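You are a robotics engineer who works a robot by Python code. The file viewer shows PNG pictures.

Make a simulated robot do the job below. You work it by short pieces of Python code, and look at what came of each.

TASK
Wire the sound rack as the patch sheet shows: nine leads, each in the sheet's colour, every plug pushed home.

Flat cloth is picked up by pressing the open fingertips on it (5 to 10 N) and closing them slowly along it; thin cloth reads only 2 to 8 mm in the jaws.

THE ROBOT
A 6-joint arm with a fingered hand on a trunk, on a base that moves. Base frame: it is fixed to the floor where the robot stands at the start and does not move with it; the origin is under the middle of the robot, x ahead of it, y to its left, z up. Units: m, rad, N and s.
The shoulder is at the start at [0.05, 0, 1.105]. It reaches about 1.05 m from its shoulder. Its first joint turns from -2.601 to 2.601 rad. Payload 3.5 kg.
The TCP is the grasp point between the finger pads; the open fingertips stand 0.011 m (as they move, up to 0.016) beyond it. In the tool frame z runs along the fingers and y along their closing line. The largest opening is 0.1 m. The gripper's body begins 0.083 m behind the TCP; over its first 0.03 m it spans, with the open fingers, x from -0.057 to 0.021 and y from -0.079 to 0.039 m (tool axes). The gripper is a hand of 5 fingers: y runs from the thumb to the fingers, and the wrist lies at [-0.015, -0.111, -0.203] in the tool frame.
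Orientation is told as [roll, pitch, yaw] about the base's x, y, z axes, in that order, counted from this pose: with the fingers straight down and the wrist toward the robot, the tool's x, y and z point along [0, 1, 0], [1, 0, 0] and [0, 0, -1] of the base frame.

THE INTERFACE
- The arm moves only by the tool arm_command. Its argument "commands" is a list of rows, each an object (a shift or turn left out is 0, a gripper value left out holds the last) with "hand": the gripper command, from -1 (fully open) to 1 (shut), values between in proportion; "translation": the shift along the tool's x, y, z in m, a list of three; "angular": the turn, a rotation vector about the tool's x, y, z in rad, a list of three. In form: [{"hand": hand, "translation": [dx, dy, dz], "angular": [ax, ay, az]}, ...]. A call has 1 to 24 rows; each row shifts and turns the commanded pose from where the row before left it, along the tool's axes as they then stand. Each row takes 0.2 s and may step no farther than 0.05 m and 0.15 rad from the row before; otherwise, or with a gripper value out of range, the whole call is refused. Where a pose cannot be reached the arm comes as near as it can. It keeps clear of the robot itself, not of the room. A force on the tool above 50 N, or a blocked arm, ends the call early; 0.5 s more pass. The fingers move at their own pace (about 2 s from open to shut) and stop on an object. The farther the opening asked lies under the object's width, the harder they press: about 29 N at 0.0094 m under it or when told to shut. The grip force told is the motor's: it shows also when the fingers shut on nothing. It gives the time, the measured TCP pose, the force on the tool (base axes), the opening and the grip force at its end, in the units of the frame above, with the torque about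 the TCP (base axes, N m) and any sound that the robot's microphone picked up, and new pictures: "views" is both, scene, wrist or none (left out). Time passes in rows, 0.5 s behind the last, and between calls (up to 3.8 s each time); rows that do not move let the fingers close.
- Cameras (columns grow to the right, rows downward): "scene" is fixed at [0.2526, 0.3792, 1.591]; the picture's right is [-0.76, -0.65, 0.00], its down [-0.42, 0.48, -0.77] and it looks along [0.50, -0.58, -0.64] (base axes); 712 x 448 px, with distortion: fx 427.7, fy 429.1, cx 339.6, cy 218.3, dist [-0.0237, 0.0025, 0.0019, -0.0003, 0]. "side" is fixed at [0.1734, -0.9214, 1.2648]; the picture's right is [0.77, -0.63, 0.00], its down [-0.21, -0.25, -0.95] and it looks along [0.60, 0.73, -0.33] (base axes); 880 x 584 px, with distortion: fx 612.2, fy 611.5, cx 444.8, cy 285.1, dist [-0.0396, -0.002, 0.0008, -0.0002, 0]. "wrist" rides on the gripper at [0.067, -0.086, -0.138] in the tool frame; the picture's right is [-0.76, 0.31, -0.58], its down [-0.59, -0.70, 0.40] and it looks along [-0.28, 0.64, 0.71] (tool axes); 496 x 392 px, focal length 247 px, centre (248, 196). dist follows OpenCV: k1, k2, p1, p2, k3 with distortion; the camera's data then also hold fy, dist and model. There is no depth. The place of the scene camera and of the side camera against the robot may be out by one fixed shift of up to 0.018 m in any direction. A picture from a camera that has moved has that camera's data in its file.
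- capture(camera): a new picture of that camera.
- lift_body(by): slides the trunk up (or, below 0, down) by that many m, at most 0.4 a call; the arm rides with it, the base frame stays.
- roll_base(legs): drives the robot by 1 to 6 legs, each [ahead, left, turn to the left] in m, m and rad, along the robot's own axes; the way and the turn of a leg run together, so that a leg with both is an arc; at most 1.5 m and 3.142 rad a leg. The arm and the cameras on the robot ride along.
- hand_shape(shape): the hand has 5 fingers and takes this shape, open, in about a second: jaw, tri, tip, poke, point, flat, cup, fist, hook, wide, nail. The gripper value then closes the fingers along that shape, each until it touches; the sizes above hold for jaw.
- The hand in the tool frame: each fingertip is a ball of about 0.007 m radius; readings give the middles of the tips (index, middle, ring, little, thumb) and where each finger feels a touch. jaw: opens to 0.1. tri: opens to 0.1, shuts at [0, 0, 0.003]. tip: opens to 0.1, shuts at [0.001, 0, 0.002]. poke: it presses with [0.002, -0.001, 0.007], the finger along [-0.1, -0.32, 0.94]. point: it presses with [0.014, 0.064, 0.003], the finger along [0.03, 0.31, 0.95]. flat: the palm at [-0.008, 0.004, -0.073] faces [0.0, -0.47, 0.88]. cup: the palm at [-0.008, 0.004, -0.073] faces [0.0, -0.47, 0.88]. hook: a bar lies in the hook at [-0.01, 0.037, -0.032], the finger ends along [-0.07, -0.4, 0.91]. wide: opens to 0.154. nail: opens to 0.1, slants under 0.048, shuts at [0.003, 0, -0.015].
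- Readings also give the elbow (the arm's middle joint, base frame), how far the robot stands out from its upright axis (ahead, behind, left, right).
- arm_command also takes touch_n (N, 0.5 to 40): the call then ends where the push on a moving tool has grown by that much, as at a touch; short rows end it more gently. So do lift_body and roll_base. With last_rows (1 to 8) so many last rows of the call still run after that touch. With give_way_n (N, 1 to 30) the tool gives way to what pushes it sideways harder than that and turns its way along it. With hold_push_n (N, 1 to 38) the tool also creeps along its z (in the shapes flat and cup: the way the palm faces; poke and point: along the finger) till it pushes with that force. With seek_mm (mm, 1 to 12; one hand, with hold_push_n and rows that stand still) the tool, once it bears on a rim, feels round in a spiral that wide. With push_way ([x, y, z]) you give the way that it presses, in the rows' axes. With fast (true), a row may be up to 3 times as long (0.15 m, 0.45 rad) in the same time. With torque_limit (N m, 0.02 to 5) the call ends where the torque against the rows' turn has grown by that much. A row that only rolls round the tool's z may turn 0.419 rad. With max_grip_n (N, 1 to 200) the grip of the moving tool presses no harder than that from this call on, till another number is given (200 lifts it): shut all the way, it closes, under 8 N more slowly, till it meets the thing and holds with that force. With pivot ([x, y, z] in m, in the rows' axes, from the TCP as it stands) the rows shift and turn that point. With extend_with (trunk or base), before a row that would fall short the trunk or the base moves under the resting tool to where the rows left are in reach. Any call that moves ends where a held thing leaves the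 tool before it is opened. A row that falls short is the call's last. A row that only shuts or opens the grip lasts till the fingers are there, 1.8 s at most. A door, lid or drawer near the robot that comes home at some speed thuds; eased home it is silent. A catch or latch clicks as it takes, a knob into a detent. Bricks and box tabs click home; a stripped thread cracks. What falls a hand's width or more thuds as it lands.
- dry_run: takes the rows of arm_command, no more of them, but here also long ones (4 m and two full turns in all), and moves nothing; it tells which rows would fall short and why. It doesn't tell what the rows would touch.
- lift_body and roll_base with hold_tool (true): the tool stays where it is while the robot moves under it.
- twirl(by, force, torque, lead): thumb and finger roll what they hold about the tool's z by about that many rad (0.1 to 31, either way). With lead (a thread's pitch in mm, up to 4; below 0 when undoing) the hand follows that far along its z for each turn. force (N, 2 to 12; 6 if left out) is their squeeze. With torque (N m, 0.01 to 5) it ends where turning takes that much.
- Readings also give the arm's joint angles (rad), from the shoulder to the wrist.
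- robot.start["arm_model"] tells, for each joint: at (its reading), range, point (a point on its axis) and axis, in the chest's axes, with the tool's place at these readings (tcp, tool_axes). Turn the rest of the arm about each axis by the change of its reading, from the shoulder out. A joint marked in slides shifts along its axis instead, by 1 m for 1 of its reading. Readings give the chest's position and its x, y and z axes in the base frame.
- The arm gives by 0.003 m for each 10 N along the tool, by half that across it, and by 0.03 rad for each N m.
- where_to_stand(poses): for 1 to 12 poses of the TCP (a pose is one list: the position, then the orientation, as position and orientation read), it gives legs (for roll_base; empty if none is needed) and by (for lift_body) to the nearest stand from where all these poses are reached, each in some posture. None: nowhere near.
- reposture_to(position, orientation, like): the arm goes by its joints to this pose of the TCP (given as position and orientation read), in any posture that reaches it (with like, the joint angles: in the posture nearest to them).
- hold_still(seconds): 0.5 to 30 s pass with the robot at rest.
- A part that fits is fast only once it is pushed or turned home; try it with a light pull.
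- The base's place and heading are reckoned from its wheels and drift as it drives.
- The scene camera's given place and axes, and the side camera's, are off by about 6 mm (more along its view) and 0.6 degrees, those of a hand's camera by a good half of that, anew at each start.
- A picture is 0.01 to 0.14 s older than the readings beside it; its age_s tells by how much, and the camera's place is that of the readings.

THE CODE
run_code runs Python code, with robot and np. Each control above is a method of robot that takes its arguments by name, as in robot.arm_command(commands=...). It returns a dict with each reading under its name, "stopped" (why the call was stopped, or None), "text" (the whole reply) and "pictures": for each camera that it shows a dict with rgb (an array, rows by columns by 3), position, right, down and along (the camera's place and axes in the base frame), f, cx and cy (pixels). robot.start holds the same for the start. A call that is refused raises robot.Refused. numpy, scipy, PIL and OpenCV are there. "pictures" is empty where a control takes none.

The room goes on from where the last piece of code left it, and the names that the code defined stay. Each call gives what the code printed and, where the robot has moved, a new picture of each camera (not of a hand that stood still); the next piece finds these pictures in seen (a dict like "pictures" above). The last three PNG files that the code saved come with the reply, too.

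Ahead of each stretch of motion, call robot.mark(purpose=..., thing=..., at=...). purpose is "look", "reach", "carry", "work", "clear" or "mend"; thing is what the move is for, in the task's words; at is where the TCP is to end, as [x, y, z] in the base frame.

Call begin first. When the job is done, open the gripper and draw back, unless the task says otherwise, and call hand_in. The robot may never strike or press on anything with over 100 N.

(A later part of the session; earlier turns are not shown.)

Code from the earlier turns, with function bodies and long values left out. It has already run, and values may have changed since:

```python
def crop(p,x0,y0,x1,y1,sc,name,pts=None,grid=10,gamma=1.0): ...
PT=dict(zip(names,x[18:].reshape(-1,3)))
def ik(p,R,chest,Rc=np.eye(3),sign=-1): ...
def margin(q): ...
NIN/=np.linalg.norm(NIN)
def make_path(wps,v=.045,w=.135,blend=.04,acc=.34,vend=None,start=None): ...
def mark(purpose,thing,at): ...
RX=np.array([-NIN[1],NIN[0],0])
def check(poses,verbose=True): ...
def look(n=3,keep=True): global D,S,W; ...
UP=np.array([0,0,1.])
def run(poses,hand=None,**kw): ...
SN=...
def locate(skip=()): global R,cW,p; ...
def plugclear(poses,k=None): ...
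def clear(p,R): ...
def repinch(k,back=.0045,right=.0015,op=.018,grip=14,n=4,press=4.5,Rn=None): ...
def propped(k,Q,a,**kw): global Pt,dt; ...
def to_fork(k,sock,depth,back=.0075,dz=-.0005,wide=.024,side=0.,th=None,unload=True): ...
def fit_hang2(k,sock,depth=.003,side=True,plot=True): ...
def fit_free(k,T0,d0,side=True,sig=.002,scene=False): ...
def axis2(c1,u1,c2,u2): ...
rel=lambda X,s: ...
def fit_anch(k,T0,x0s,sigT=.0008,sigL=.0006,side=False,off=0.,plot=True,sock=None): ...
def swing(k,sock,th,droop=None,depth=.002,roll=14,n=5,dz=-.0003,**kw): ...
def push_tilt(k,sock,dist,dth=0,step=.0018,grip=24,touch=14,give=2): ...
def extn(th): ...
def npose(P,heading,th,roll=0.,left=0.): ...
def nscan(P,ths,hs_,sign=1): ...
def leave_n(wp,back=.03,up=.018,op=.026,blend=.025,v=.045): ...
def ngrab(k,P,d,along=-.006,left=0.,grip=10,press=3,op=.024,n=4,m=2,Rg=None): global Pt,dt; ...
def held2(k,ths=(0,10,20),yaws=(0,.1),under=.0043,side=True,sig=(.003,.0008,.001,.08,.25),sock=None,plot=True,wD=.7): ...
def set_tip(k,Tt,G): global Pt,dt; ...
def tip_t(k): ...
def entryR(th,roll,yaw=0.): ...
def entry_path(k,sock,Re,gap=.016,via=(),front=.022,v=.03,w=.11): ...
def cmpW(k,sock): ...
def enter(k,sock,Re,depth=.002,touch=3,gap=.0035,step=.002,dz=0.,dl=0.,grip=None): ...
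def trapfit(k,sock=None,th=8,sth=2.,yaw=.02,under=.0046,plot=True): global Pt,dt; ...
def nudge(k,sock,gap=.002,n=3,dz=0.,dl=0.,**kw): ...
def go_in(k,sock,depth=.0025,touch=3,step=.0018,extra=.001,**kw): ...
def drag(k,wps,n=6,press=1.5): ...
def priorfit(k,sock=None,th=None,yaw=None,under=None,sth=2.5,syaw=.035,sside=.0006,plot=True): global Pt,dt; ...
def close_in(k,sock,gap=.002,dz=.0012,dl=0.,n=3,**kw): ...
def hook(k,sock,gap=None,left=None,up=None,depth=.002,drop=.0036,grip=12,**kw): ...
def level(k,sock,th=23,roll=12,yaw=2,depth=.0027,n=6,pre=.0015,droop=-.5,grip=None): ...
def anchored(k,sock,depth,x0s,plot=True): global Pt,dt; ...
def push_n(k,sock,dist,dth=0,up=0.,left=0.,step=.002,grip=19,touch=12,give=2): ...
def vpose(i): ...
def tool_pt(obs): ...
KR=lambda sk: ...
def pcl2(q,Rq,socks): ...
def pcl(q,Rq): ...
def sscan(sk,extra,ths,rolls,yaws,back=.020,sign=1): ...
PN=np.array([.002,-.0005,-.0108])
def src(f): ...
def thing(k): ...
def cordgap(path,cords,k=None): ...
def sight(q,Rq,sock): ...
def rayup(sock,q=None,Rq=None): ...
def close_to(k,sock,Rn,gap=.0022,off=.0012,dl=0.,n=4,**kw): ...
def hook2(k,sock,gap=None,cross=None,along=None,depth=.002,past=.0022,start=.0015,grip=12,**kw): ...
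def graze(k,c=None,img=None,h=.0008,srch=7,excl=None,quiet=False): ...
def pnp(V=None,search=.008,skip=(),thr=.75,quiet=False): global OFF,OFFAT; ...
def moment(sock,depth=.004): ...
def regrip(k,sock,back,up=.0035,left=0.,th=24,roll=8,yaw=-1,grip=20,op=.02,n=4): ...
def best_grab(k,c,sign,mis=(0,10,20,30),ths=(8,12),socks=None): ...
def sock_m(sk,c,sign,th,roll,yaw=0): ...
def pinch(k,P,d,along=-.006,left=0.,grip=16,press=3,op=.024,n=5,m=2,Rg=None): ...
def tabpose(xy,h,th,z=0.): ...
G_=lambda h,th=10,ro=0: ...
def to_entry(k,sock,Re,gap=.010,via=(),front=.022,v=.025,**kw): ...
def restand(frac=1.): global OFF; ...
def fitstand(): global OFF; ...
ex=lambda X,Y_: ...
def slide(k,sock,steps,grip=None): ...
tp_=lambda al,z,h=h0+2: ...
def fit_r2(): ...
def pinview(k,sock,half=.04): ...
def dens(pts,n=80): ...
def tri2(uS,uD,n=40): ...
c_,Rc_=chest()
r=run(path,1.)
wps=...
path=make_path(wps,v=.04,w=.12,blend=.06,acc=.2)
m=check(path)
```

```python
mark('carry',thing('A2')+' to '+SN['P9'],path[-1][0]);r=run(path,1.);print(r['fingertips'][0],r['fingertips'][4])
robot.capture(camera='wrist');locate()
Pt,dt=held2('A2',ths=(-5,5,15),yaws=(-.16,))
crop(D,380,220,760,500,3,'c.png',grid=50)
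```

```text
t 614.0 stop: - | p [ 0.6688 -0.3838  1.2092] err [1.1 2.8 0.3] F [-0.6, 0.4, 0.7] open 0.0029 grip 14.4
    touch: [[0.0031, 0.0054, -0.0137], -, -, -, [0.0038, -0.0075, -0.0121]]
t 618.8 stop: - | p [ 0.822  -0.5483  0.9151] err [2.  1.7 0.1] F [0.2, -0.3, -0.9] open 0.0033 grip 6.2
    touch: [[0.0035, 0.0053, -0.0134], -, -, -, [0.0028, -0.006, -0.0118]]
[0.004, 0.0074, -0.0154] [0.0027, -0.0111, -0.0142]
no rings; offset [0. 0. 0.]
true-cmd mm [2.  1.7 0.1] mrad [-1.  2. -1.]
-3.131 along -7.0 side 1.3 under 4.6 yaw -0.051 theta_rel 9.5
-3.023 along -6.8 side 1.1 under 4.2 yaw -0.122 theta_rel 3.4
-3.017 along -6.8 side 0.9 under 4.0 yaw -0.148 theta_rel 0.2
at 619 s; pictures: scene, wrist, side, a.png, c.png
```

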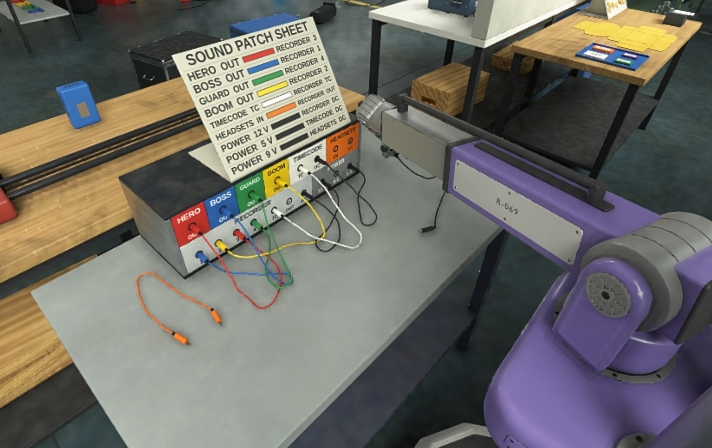

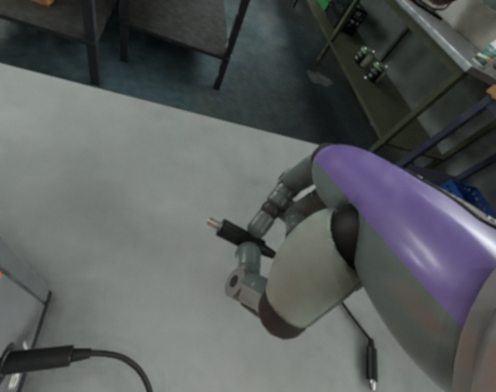

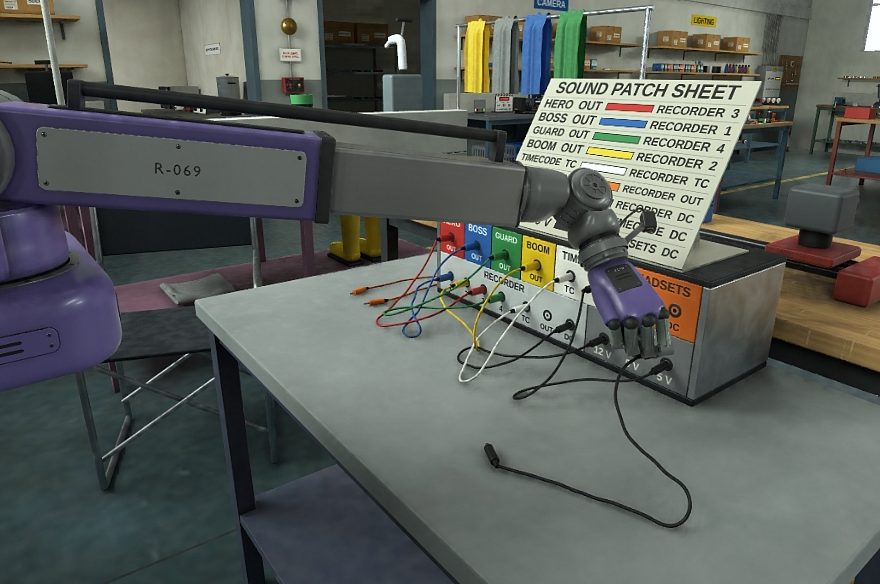

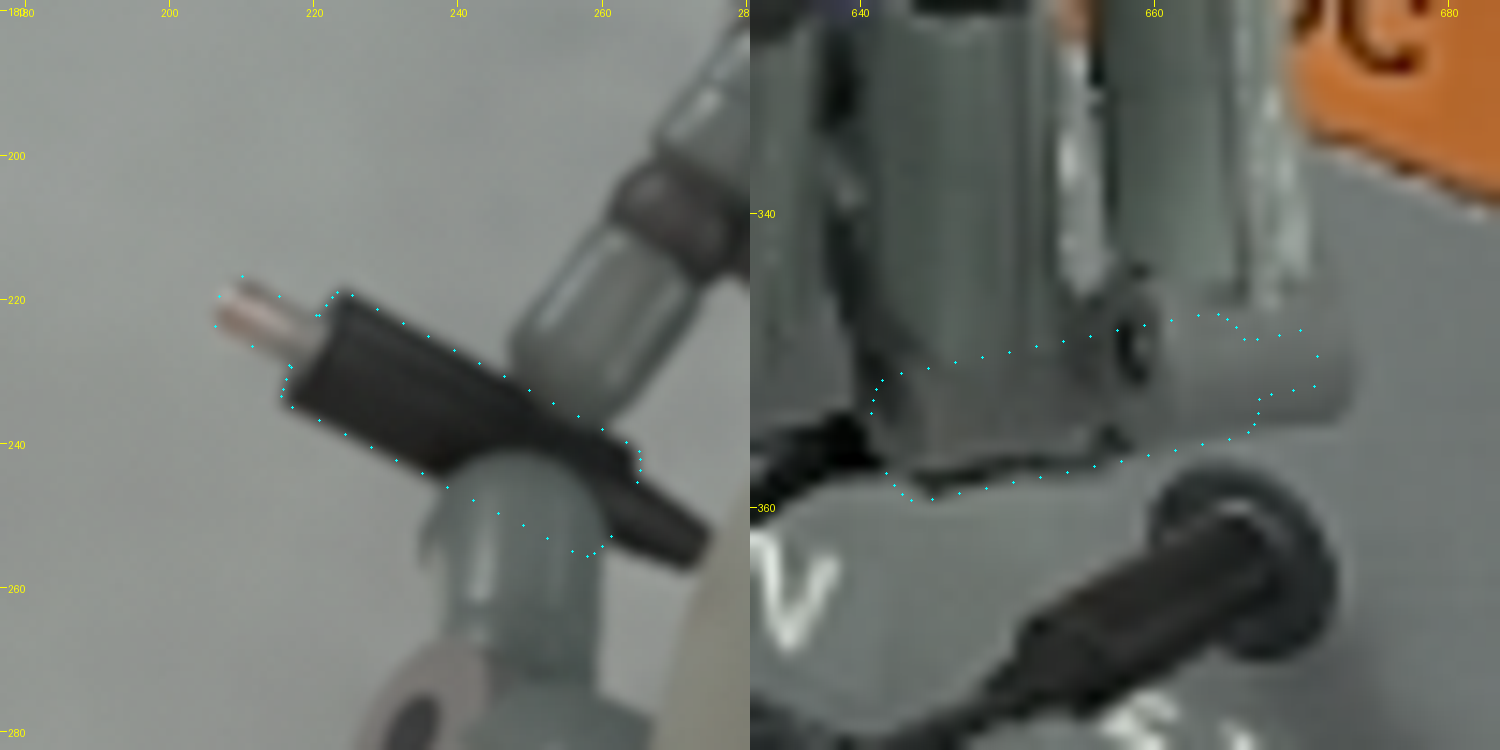

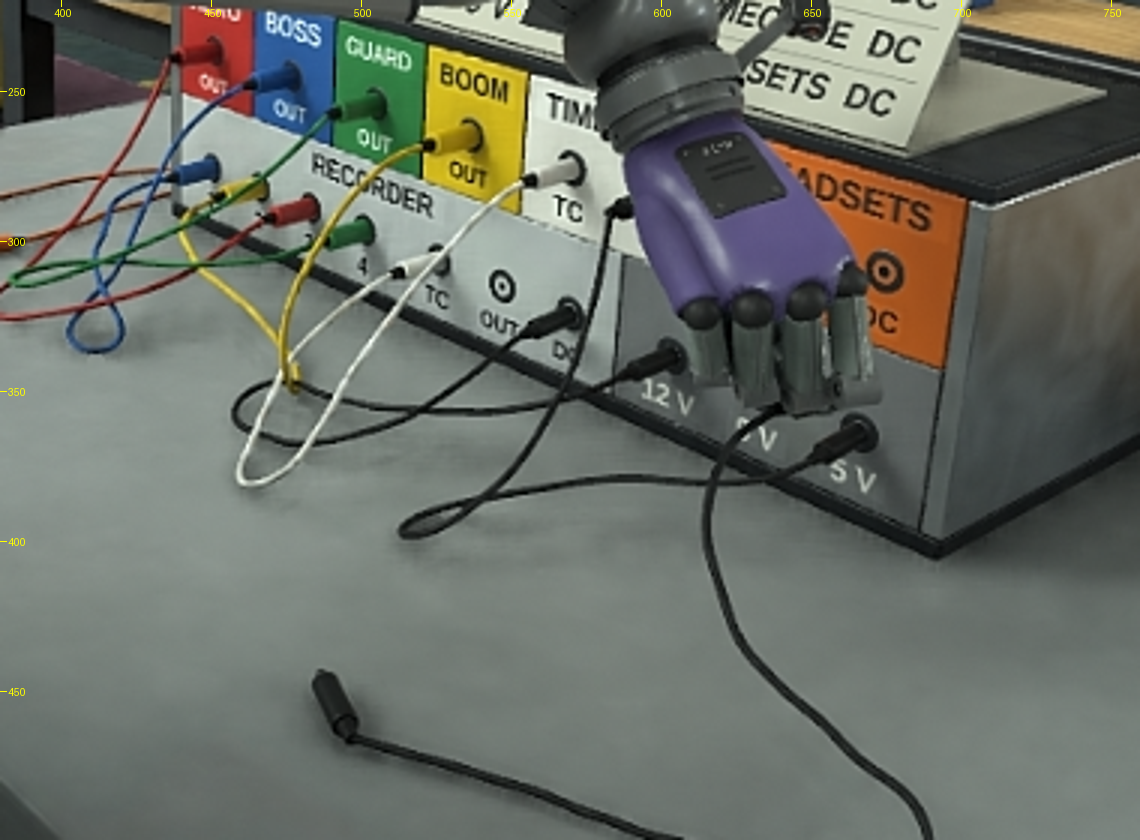

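```python
priorfit('A2',th=9,yaw=-.06,under=.003,sth=2.5)
sscan('P9',[],(20,22,24,26),(0,5,10,15),(0,2),sign=-1)
for ro in (0,5,10):
    Re=entryR(22,ro,0);print(ro,sight(PT['P9']-Re@tip_t('A2'),Re,'P9'),(Re@dt)@RX,(Re@dt)[2], rel(PT['P9']-Re@tip_t('A2')+Re@np.array([.067,-.086,-.138]),'P9'))
print(rel(PT['P12'],'P9'),rel(PT['P5'],'P9'),rel(PT['TDC'],'P9'))
```

```text
-2.332 along -7.2 side 0.1 under 3.0 yaw -0.052 theta_rel 8.0
P9 with []
y  0 t 20  |r  0 m 0.44 rack -7 pl 13 P12 /12 |r  5 m 0.43 rack -4 pl 10 P5  / 3 |r 10 m 0.42 rack -1 pl  6 P5  / 3 |r 15 m 0.41 rack  2 pl  2 P5  / 3
y  0 t 22  |r  0 m 0.46 rack -2 pl 13 P12 /12 |r  5 m 0.46 rack  1 pl 10 P5  / 3 |r 10 m 0.45 rack  4 pl  6 P5  / 3 |r 15 m 0.44 rack  7 pl  2 P5  / 3
y  0 t 24  |r  0 m 0.49 rack  2 pl 13 P12 /12 |r  5 m 0.48 rack  6 pl  9 P5  / 3 |r 10 m 0.48 rack  9 pl  6 P5  / 3 |r 15 m 0.46 rack 11 pl  2 P5  / 3
y  0 t 26  |r  0 m 0.51 rack  6 pl 13 P12 /12 |r  5 m 0.51 rack 11 pl  9 P5  / 3 |r 10 m 0.50 rack 14 pl  5 P5  / 3 |r 15 m 0.49 rack 15 pl  2 P5  / 3
y  2 t 20  |r  0 m 0.45 rack -4 pl 13 P12 /12 |r  5 m 0.45 rack -1 pl 10 P5  / 3 |r 10 m 0.43 rack  1 pl  6 P5  / 3 |r 15 m 0.42 rack  3 pl  2 P5  / 3
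y  2 t 22  |r  0 m 0.48 rack -0 pl 13 P12 /12 |r  5 m 0.47 rack  4 pl  9 P5  / 3 |r 10 m 0.46 rack  6 pl  6 P5  / 3 |r 15 m 0.44 rack  8 pl  2 P5  / 3
y  2 t 24  |r  0 m 0.50 rack  5 pl 13 P12 /12 |r  5 m 0.50 rack  8 pl  9 P5  / 3 |r 10 m 0.48 rack 11 pl  5 P5  / 3 |r 15 m 0.47 rack 13 pl  2 P5  / 3
y  2 t 26  |r  0 m 0.53 rack  9 pl 13 P12 /12 |r  5 m 0.52 rack 13 pl  9 P5  / 3 |r 10 m 0.51 rack 16 pl  5 P5  / 3 |r 15 m 0.49 rack 16 pl  2 P5  / 3
0 (np.float64(55.6), 'TDC') 0.05246264933067571 0.24140061297924104 [ 19.3  82.5 133.2]
5 (np.float64(57.9), 'P12') 0.031223563387119888 0.24505443193494228 [ 19.3  70.6 139.8]
10 (np.float64(58.4), 'P12') 0.00974684727288503 0.24684323869570707 [ 19.3  58.1 145.5]
[ 0. 60.  0.] [  0. -60.   0.] [-0.  78.1 88.1]
at 619 s; pictures: a.png
```

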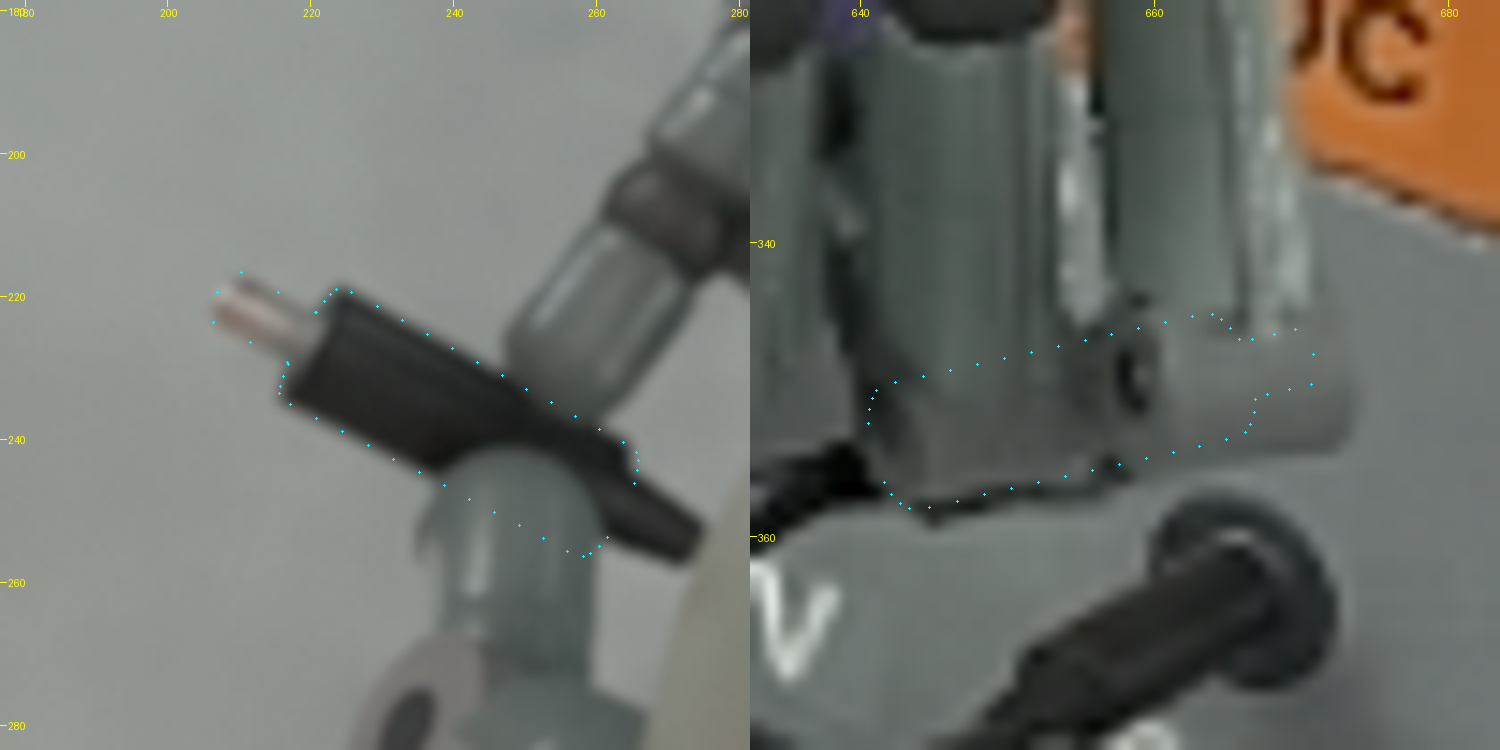

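```python
crop(S,290,130,410,250,8,'b.png',gamma=.8);crop(D,490,270,690,420,6,'c.png',gamma=.8)
```

```text
at 619 s; pictures: b.png, c.png
```

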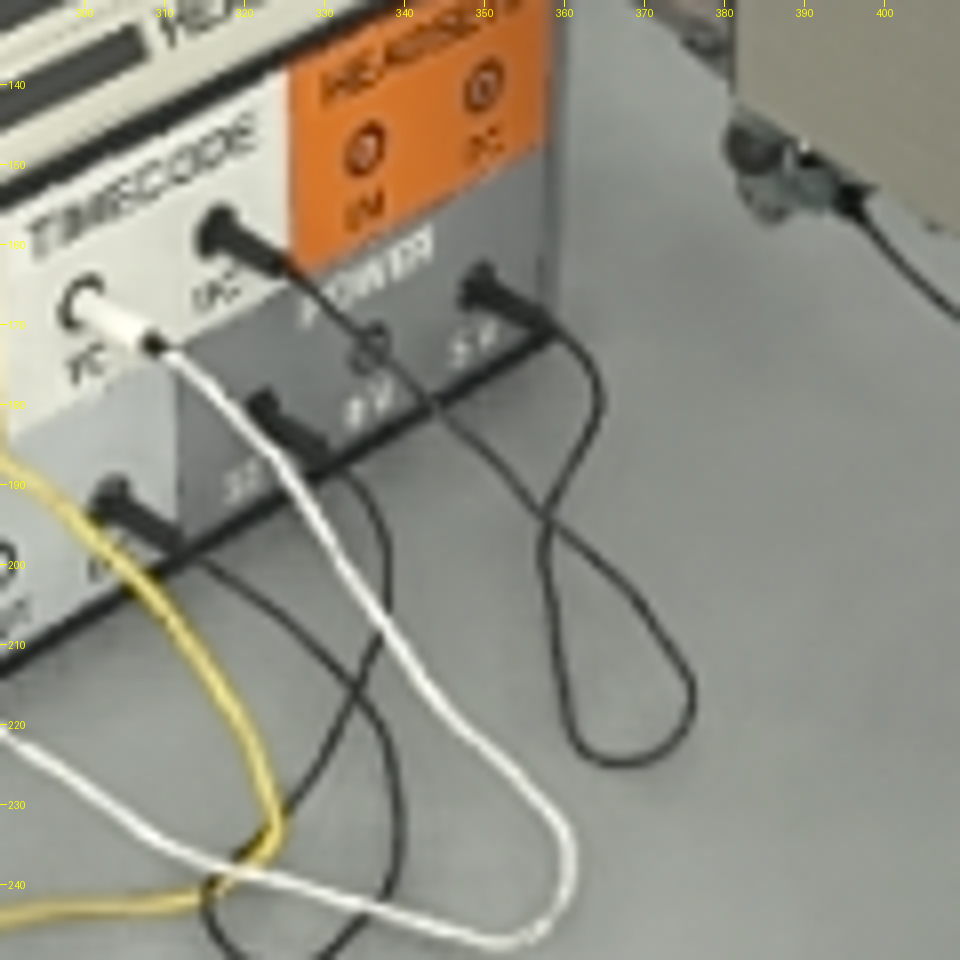

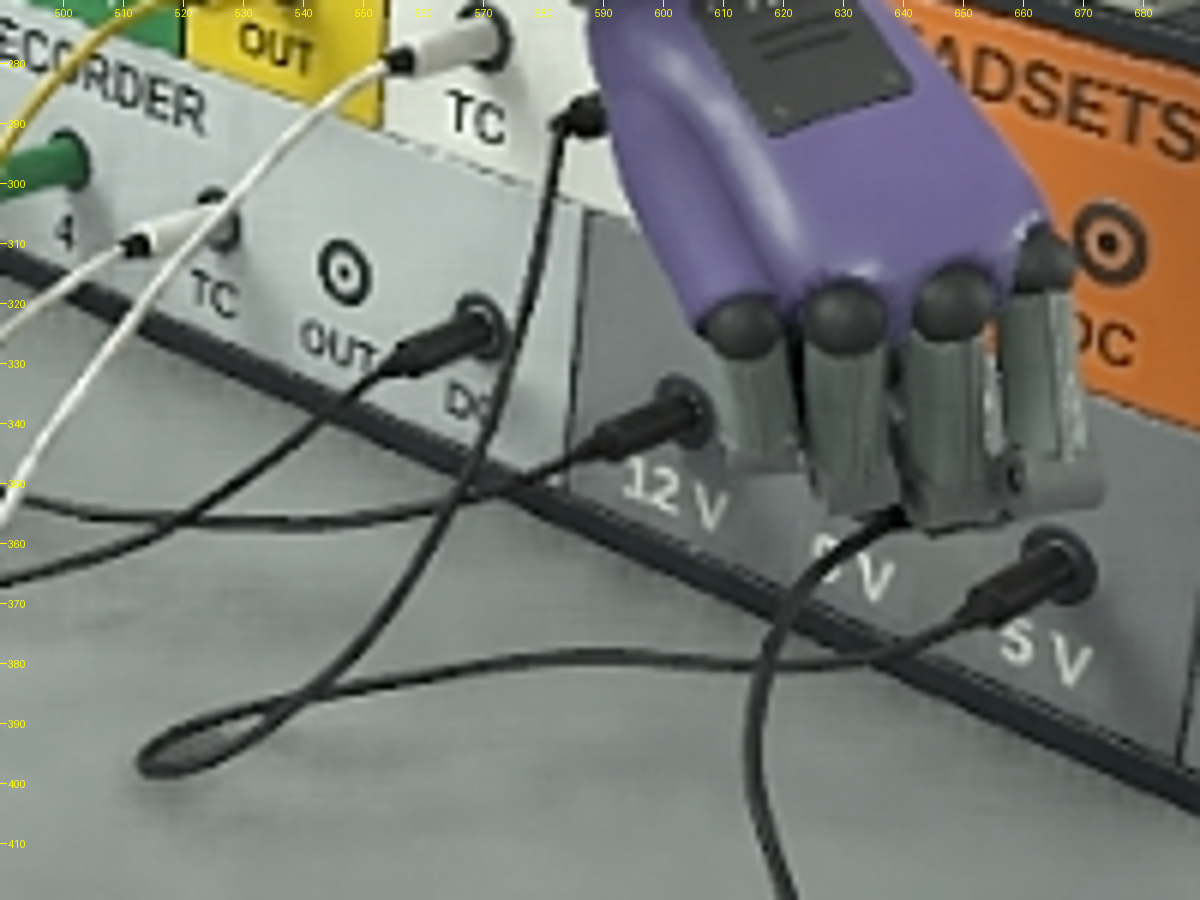

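```python
tdc=tri2([(326,164),(345,181),(358,194),(369,204),(376,215)],[(583,291),(577,320),(568,350),(555,372),(540,386),(525,396),(516,398)],14)
p5=tri2([(359,171),(363,175),(364,180),(358,194),(358,203),(360,218)],[(650,373),(635,380),(590,379),(560,382),(530,388),(515,394)],12)
print(tdc.round(3));print(p5.round(3))
CO={'tdc':dens(tdc[:,:3]),'p5':dens(p5[:,:3])}
priorfit('A2',th=9.5,yaw=-.06,under=.0034,sth=1.5,plot=False)
Re=entryR(21,7,1.5);pe=PT['P9']-NIN*.010+UP*.001-Re@tip_t('A2')
via=[(pe-NIN*.04+[0,-.025,.045],entryR(19,5,-8))]
path=make_path(via+[(pe-NIN*.022+[0,0,.004],Re),(pe,Re)],v=.025,w=.10,blend=.02,acc=.22);check(path);plugclear(path,'A2');cordgap(path,CO,'A2')
Rg=entryR(25,7,1);cordgap([(PT['P9']-NIN*.021-Rg@PN,Rg)],CO)
```

```text
[[ 0.923 -0.36   0.939  0.001]
 [ 0.913 -0.365  0.929  0.   ]
 [ 0.903 -0.371  0.918  0.   ]
 [ 0.892 -0.376  0.908  0.   ]
 [ 0.882 -0.382  0.898  0.   ]
 [ 0.87  -0.386  0.887  0.   ]
 [ 0.86  -0.391  0.876  0.   ]
 [ 0.848 -0.395  0.866  0.   ]
 [ 0.835 -0.397  0.857  0.   ]
 [ 0.822 -0.4    0.849  0.   ]
 [ 0.808 -0.401  0.842  0.   ]
 [ 0.794 -0.401  0.836  0.   ]
 [ 0.781 -0.397  0.828  0.   ]
 [ 0.766 -0.393  0.821  0.   ]]
[[ 0.915 -0.499  0.85   0.   ]
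 [ 0.899 -0.496  0.847  0.   ]
 [ 0.886 -0.486  0.842  0.   ]
 [ 0.876 -0.47   0.84   0.   ]
 [ 0.87  -0.454  0.836  0.   ]
 [ 0.864 -0.438  0.832  0.   ]
 [ 0.857 -0.424  0.827  0.   ]
 [ 0.846 -0.411  0.824  0.   ]
 [ 0.834 -0.398  0.82   0.   ]
 [ 0.823 -0.387  0.816  0.   ]
 [ 0.812 -0.376  0.812  0.   ]
 [ 0.802 -0.366  0.808  0.   ]]
-2.327 along -7.2 side 0.2 under 3.3 yaw -0.043 theta_rel 9.0
11 rows; margin 0.545 (joint 3, row 10) max step [0.02 0.03 0.   0.01 0.03 0.07 0.05] end [ 0.27  1.32  0.    0.22 -0.54 -0.93  1.69] | table 0.046 (10, 7) rack 0.017 (10, 16)
gap to seated plugs 0.004, pin to rack 0.010
[ 0.823 -0.546  0.913]  tdc  126 s12 t[ -55. -115.   55.]  p5   97 s12 t[ 10. -48.  98.]
[ 0.829 -0.537  0.91 ]  tdc  116 s12 t[ -50. -107.   52.]  p5   90 s12 t[ 11. -36.  96.]
[ 0.837 -0.524  0.904]  tdc  101 s12 t[-43. -95.  46.]  p5   81 s12 t[  9. -20.  91.]
[ 0.849 -0.507  0.897]  tdc   82 s12 t[-35. -80.  39.]  p5   65 s29 t[  5. -23.  71.]
[ 0.862 -0.488  0.889]  tdc   61 s12 t[-27. -63.  28.]  p5   52 s29 t[-1.  2. 61.]
[ 0.874 -0.469  0.88 ]  tdc   41 s12 t[-20. -48.  15.]  p5   43 s27 t[-9.  6. 51.]
[ 0.885 -0.454  0.864]  tdc   25 s13 t[ -5. -30.  25.]  p5   30 s 0 t[-15.  14.  34.]
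[ 0.892 -0.444  0.847]  tdc    9 s13 t[ -5. -20.  10.]  p5   18 s 2 t[-13.  11.  22.]
[ 0.902 -0.44   0.838]  tdc    5 s13 t[ -8. -17.  -2.]  p5   10 s 6 t[-5.  3. 20.]
[ 0.913 -0.44   0.835]  tdc   11 s13 t[-13. -20.  -9.]  p5    7 s 7 t[-2.  6. 17.]
[ 0.918 -0.44   0.834]  tdc   14 s14 t[-13. -30.   5.]  p5    6 s 7 t[-7.  5. 14.]
[ 0.94  -0.439  0.841]  tdc   20 s14 t[-19. -34.  -3.]  p5   16 s 3 t[-17.  18.  11.]
at 619 s; pictures: none, as the robot has not moved
```

```python
Re=entryR(21,6,1.5)
to_entry('A2','P9',Re,via=via,th=9,under=.0033)
```

```text
12 rows; margin 0.551 (joint 3, row 11) max step [0.02 0.03 0.   0.01 0.02 0.07 0.03] end [ 0.27  1.32  0.    0.22 -0.56 -0.93  1.7 ] | table 0.046 (10, 7) rack 0.018 (11, 16)
gap to seated plugs 0.005, pin to rack 0.011
axis left 0.047 up 0.212 sight (np.float64(58.0), 'P12')
t 621.7 stop: - | p [ 0.9157 -0.44    0.8349] err [-1.3  1.2  0.7] F [0.6, 0.7, -1.1] open 0.0031 grip 5.7
    touch: [[0.0031, 0.0042, -0.0119], -, -, -, [0.0027, -0.0064, -0.0126]]
[0.004, 0.0074, -0.0154] [0.0033, -0.0123, -0.0143]
pnp ['HIN', 'HDC', 'P9'] offset [ 1.  -0.3 -0.8] [ 0.2 -0.7 -0.5] rms px 0.02 bad []
true-cmd mm [-0.3  0.8 -0.1] mrad [-3.  1.  1.]
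-1.968 along -6.8 side 0.2 under 3.3 yaw -0.046 theta_rel 8.8
tip: gap 11.5 left 0.7 up 1.0 mm; axis left 0.051 up 0.213
lens [ 30.1  68.3 142.9]
at 622 s; pictures: scene, wrist, side, a.png
```

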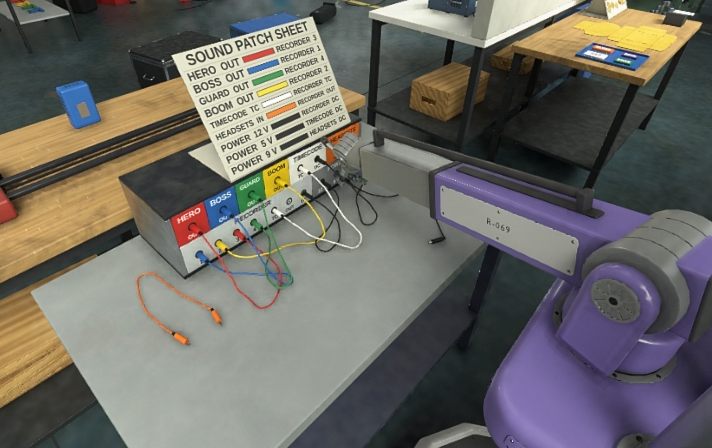

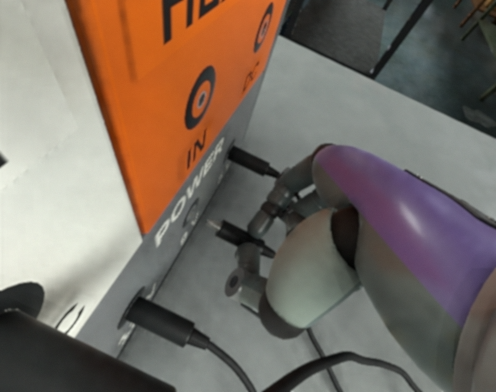

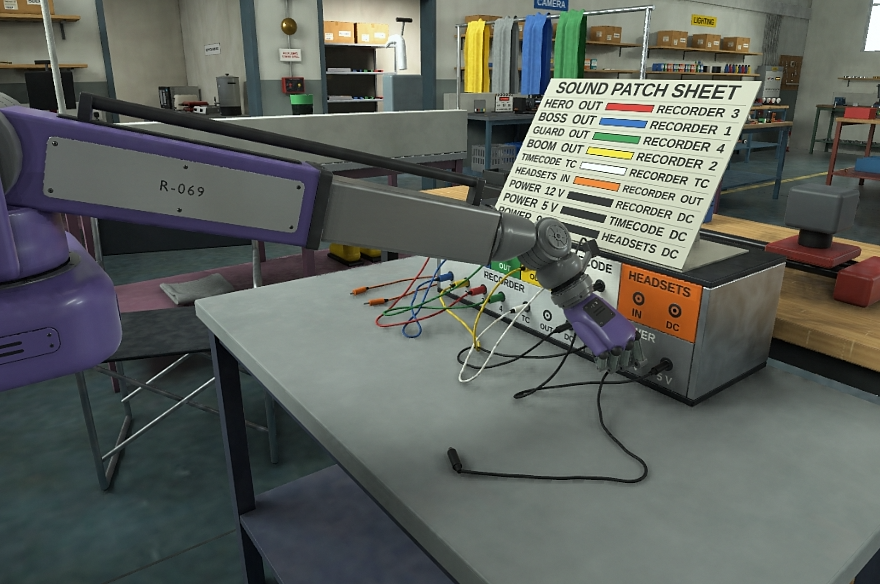

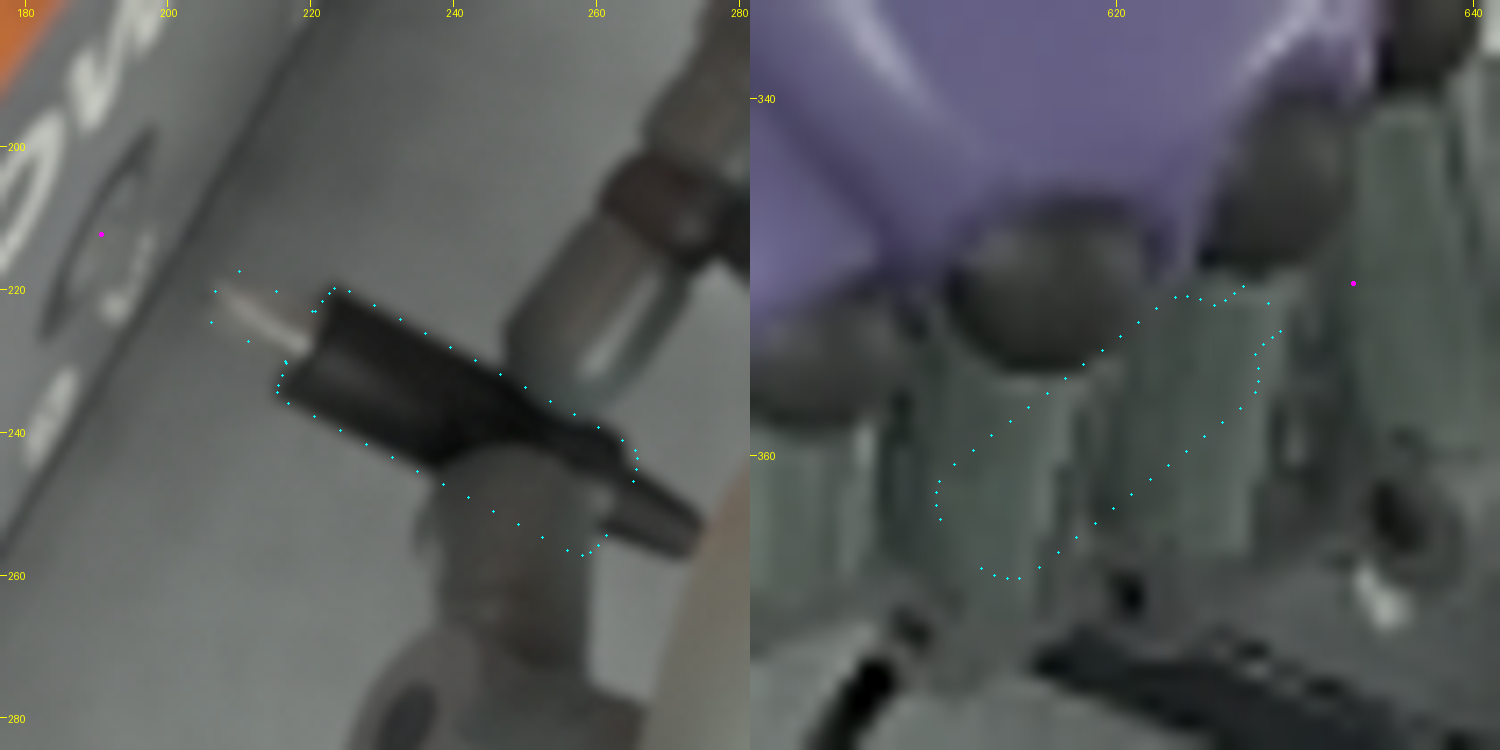

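```python
close_to('A2','P9',entryR(21.5,6,1.5),gap=.002,off=.0013,th=9,under=.0033,sth=1.5)
```

```text
1 rows; margin 0.524 (joint 3, row 0) max step [0.   0.   0.   0.01 0.01 0.   0.  ] end [ 0.27  1.32  0.    0.23 -0.56 -0.92  1.7 ] | table 0.045 (0, 7) rack 0.010 (0, 16)
t 622.9 stop: - | p [ 0.9267 -0.4403  0.8328] err [ 0.1  1.3 -1.2] F [-0.1, 0.7, 0.0] open 0.0031 grip 6.2
    touch: [[0.0031, 0.0039, -0.0122], -, -, -, [0.0022, -0.0058, -0.0111]]
tips [0.004, 0.0074, -0.0154] [0.0033, -0.0123, -0.0143]
pnp ['HIN', 'HDC'] offset [-1.1  0.2  0.9] [-0.7  0.3 -0.8] rms px 0.04 bad []
true-cmd mm [-1.1  1.5 -0.3] mrad [-0.  3.  3.]
by the joints: tip: gap 0.6 left 0.7 up -0.8 mm; axis left 0.050 up 0.221
-1.903 along -7.0 side 0.1 under 3.3 yaw -0.044 theta_rel 9.1
tip: gap 2.5 left 1.2 up 0.8 mm; axis left 0.048 up 0.217
lens [ 22.5  68.1 142.9]
at 623 s; pictures: scene, wrist, side, a.png
```

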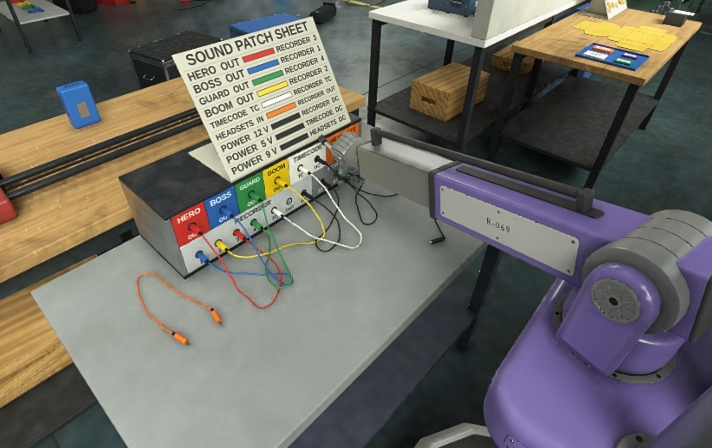

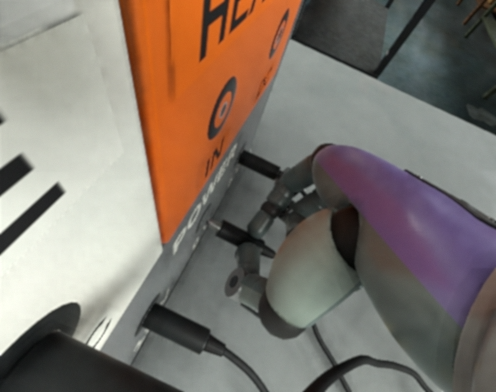

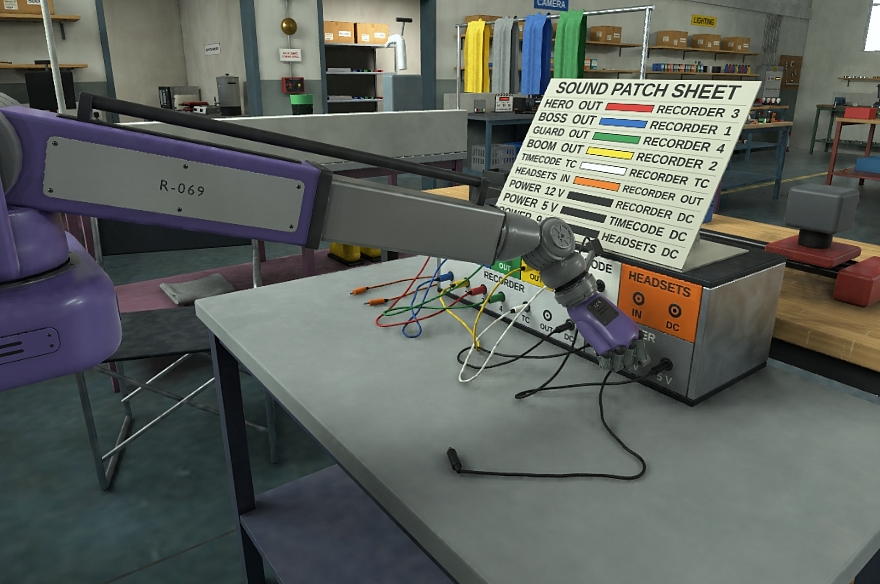

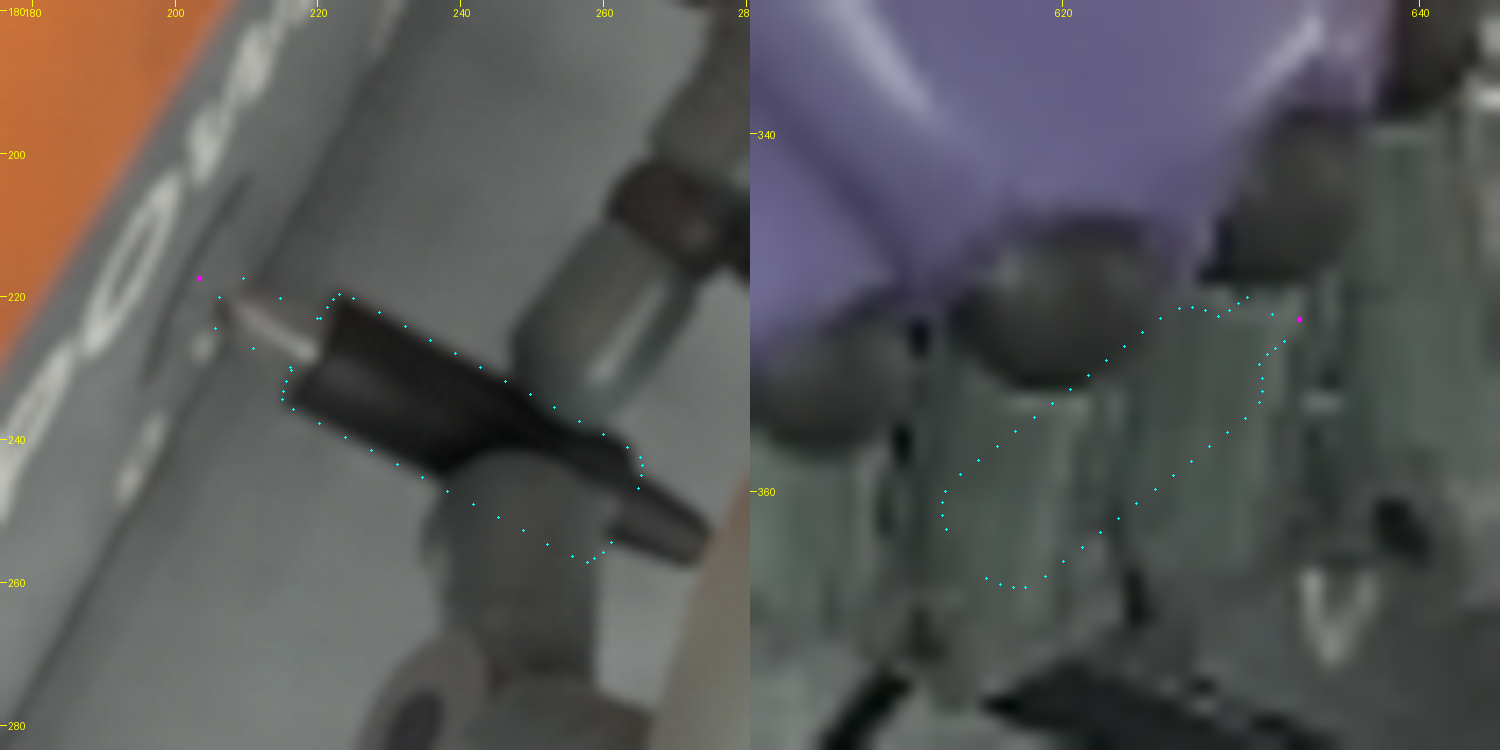

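```python
hook2('A2','P9',start=.0013,past=.0017,depth=.0022,grip=12,th=9,under=.0033,sth=2.5)
moment('P9')
```

```text
gap 2.5 cross 0.7 along 1.2
t 624.1 stop: - | p [ 0.9301 -0.4429  0.8326] err [-1.1  0.8  0.9] F [-2.4, 1.0, 1.3] open 0.0032 grip 12.5
    touch: [[0.002, 0.0045, -0.011], -, -, -, [0.0034, -0.0063, -0.0111]]
tips [0.004, 0.0074, -0.0154] [0.0017, -0.0121, -0.0146] [0.0, -0.06, 0.04]
pnp ['HIN', 'HDC'] offset [ 0.6  1.8 -0.9] [-0.2 -0.4 -0.8] rms px 0.03 bad []
true-cmd mm [-0.5  2.6  0. ] mrad [0. 3. 3.]
by the joints: tip: gap -1.0 left -1.3 up 0.6 mm; axis left 0.048 up 0.217
-1.869 along -6.8 side 0.2 under 3.3 yaw -0.037 theta_rel 7.6
tip: gap -1.7 left -0.1 up -0.6 mm; axis left 0.039 up 0.241
F [-2.4  1.   1.3] moment at the socket: pitch 0.030 yaw 0.007
at 624 s; pictures: scene, wrist, side, a.png
```

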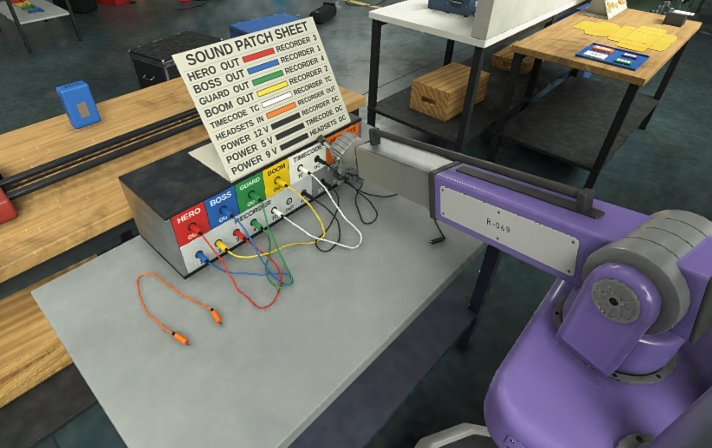

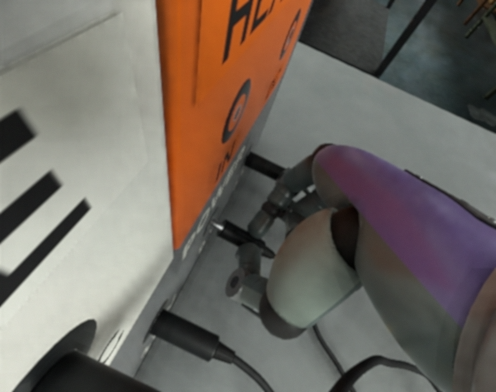

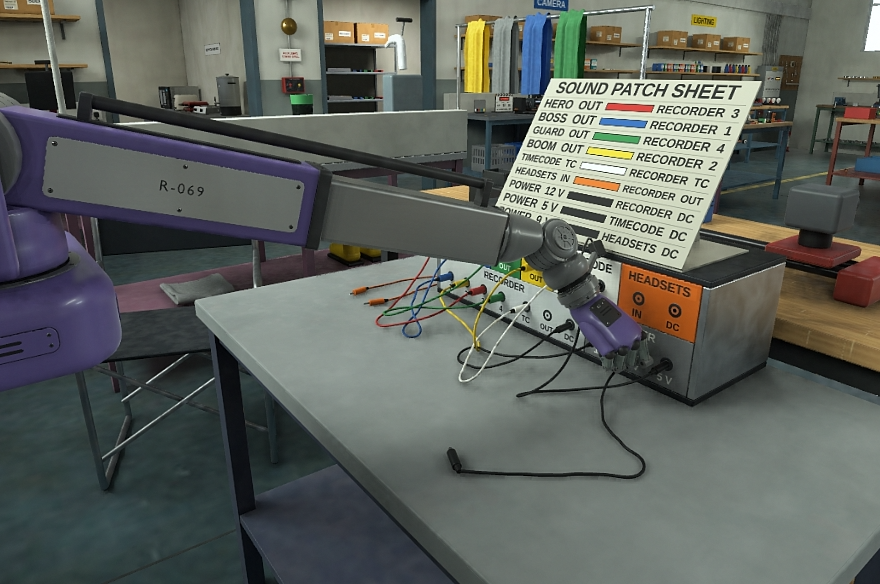

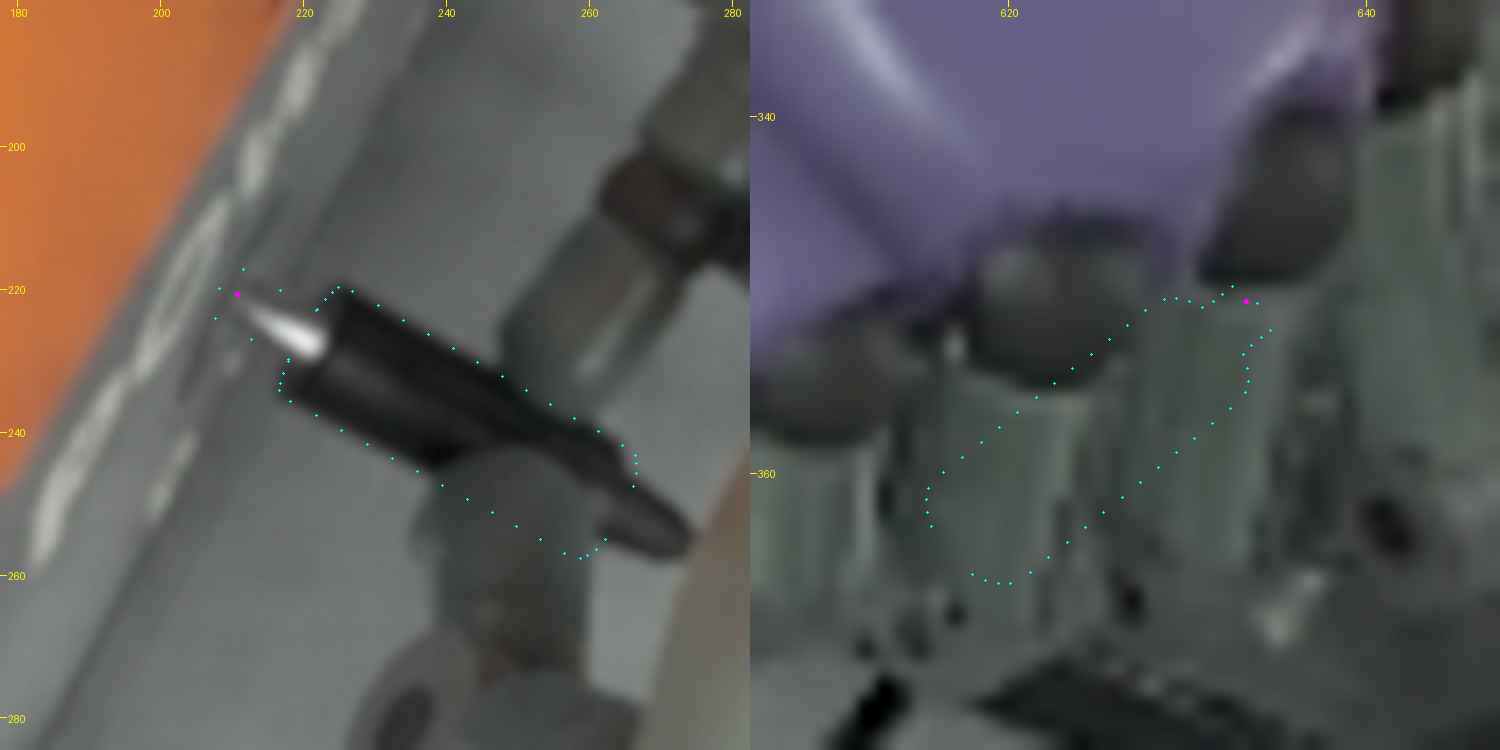

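```python
anchored('A2','P9',.0016,[(0,.22)],plot=False)
level('A2','P9',th=23,roll=7,yaw=0.5,depth=.0035,pre=.0006,grip=13)
moment('P9')
```

```text
-1.874 [-0.0003 -0.0001  0.0001  0.0472  0.2929]
droop 16.3; pinch along -6.6 above axis 3.9 mm; theta_rel 5.3 [ 0.009  -0.0022 -0.0106] [ 0.9946 -0.0483  0.0922]
tip: gap -1.3 left -0.1 up 0.1 mm; axis left 0.045 up 0.281
6 rows; margin 0.492 (joint 3, row 0) max step [0.   0.   0.   0.   0.   0.   0.01] end [ 0.27  1.33  0.    0.23 -0.55 -0.92  1.73] | table 0.043 (0, 7) rack 0.005 (0, 16)
gap to seated plugs -0.004, pin to rack 9.000
t 625.8 stop: - | p [ 0.9331 -0.441   0.8401] err [ 0.6  1.1 -0.8] F [-3.5, 1.4, -1.4] open 0.0026 grip 12.8
    touch: [[0.001, 0.005, -0.0096], -, -, -, [0.0036, -0.0075, -0.0093]]
tips [0.004, 0.0074, -0.0154] [0.0017, -0.0121, -0.0146] [-0.04, -0.02, 0.08]
pnp ['HIN', 'HDC'] offset [-1.6  1.8  0.1] [-0.1  0.2 -1.8] rms px 0.07 bad []
true-cmd mm [-1.   2.9 -0.6] mrad [-0. 10.  3.]
lens [ 18.4  66.7 150.6]
-2.087 [-0.0013  0.0003 -0.0002 -0.001   0.0295]
-2.087 [-0.0013  0.0003 -0.0003 -0.001   0.0294]
-2.087 [-0.0013  0.0003 -0.0002 -0.001   0.0296]
droop 1.7; pinch along -6.7 above axis 4.5 mm; theta_rel 20.8 [ 0.0076 -0.0018 -0.0084] [0.9345 0.0055 0.3559]
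tip: gap -2.2 left 0.3 up -0.2 mm; axis left -0.001 up 0.030
F [-3.5  1.4 -1.4] moment at the socket: pitch -0.023 yaw 0.041
at 626 s; pictures: scene, wrist, side, a.png
```

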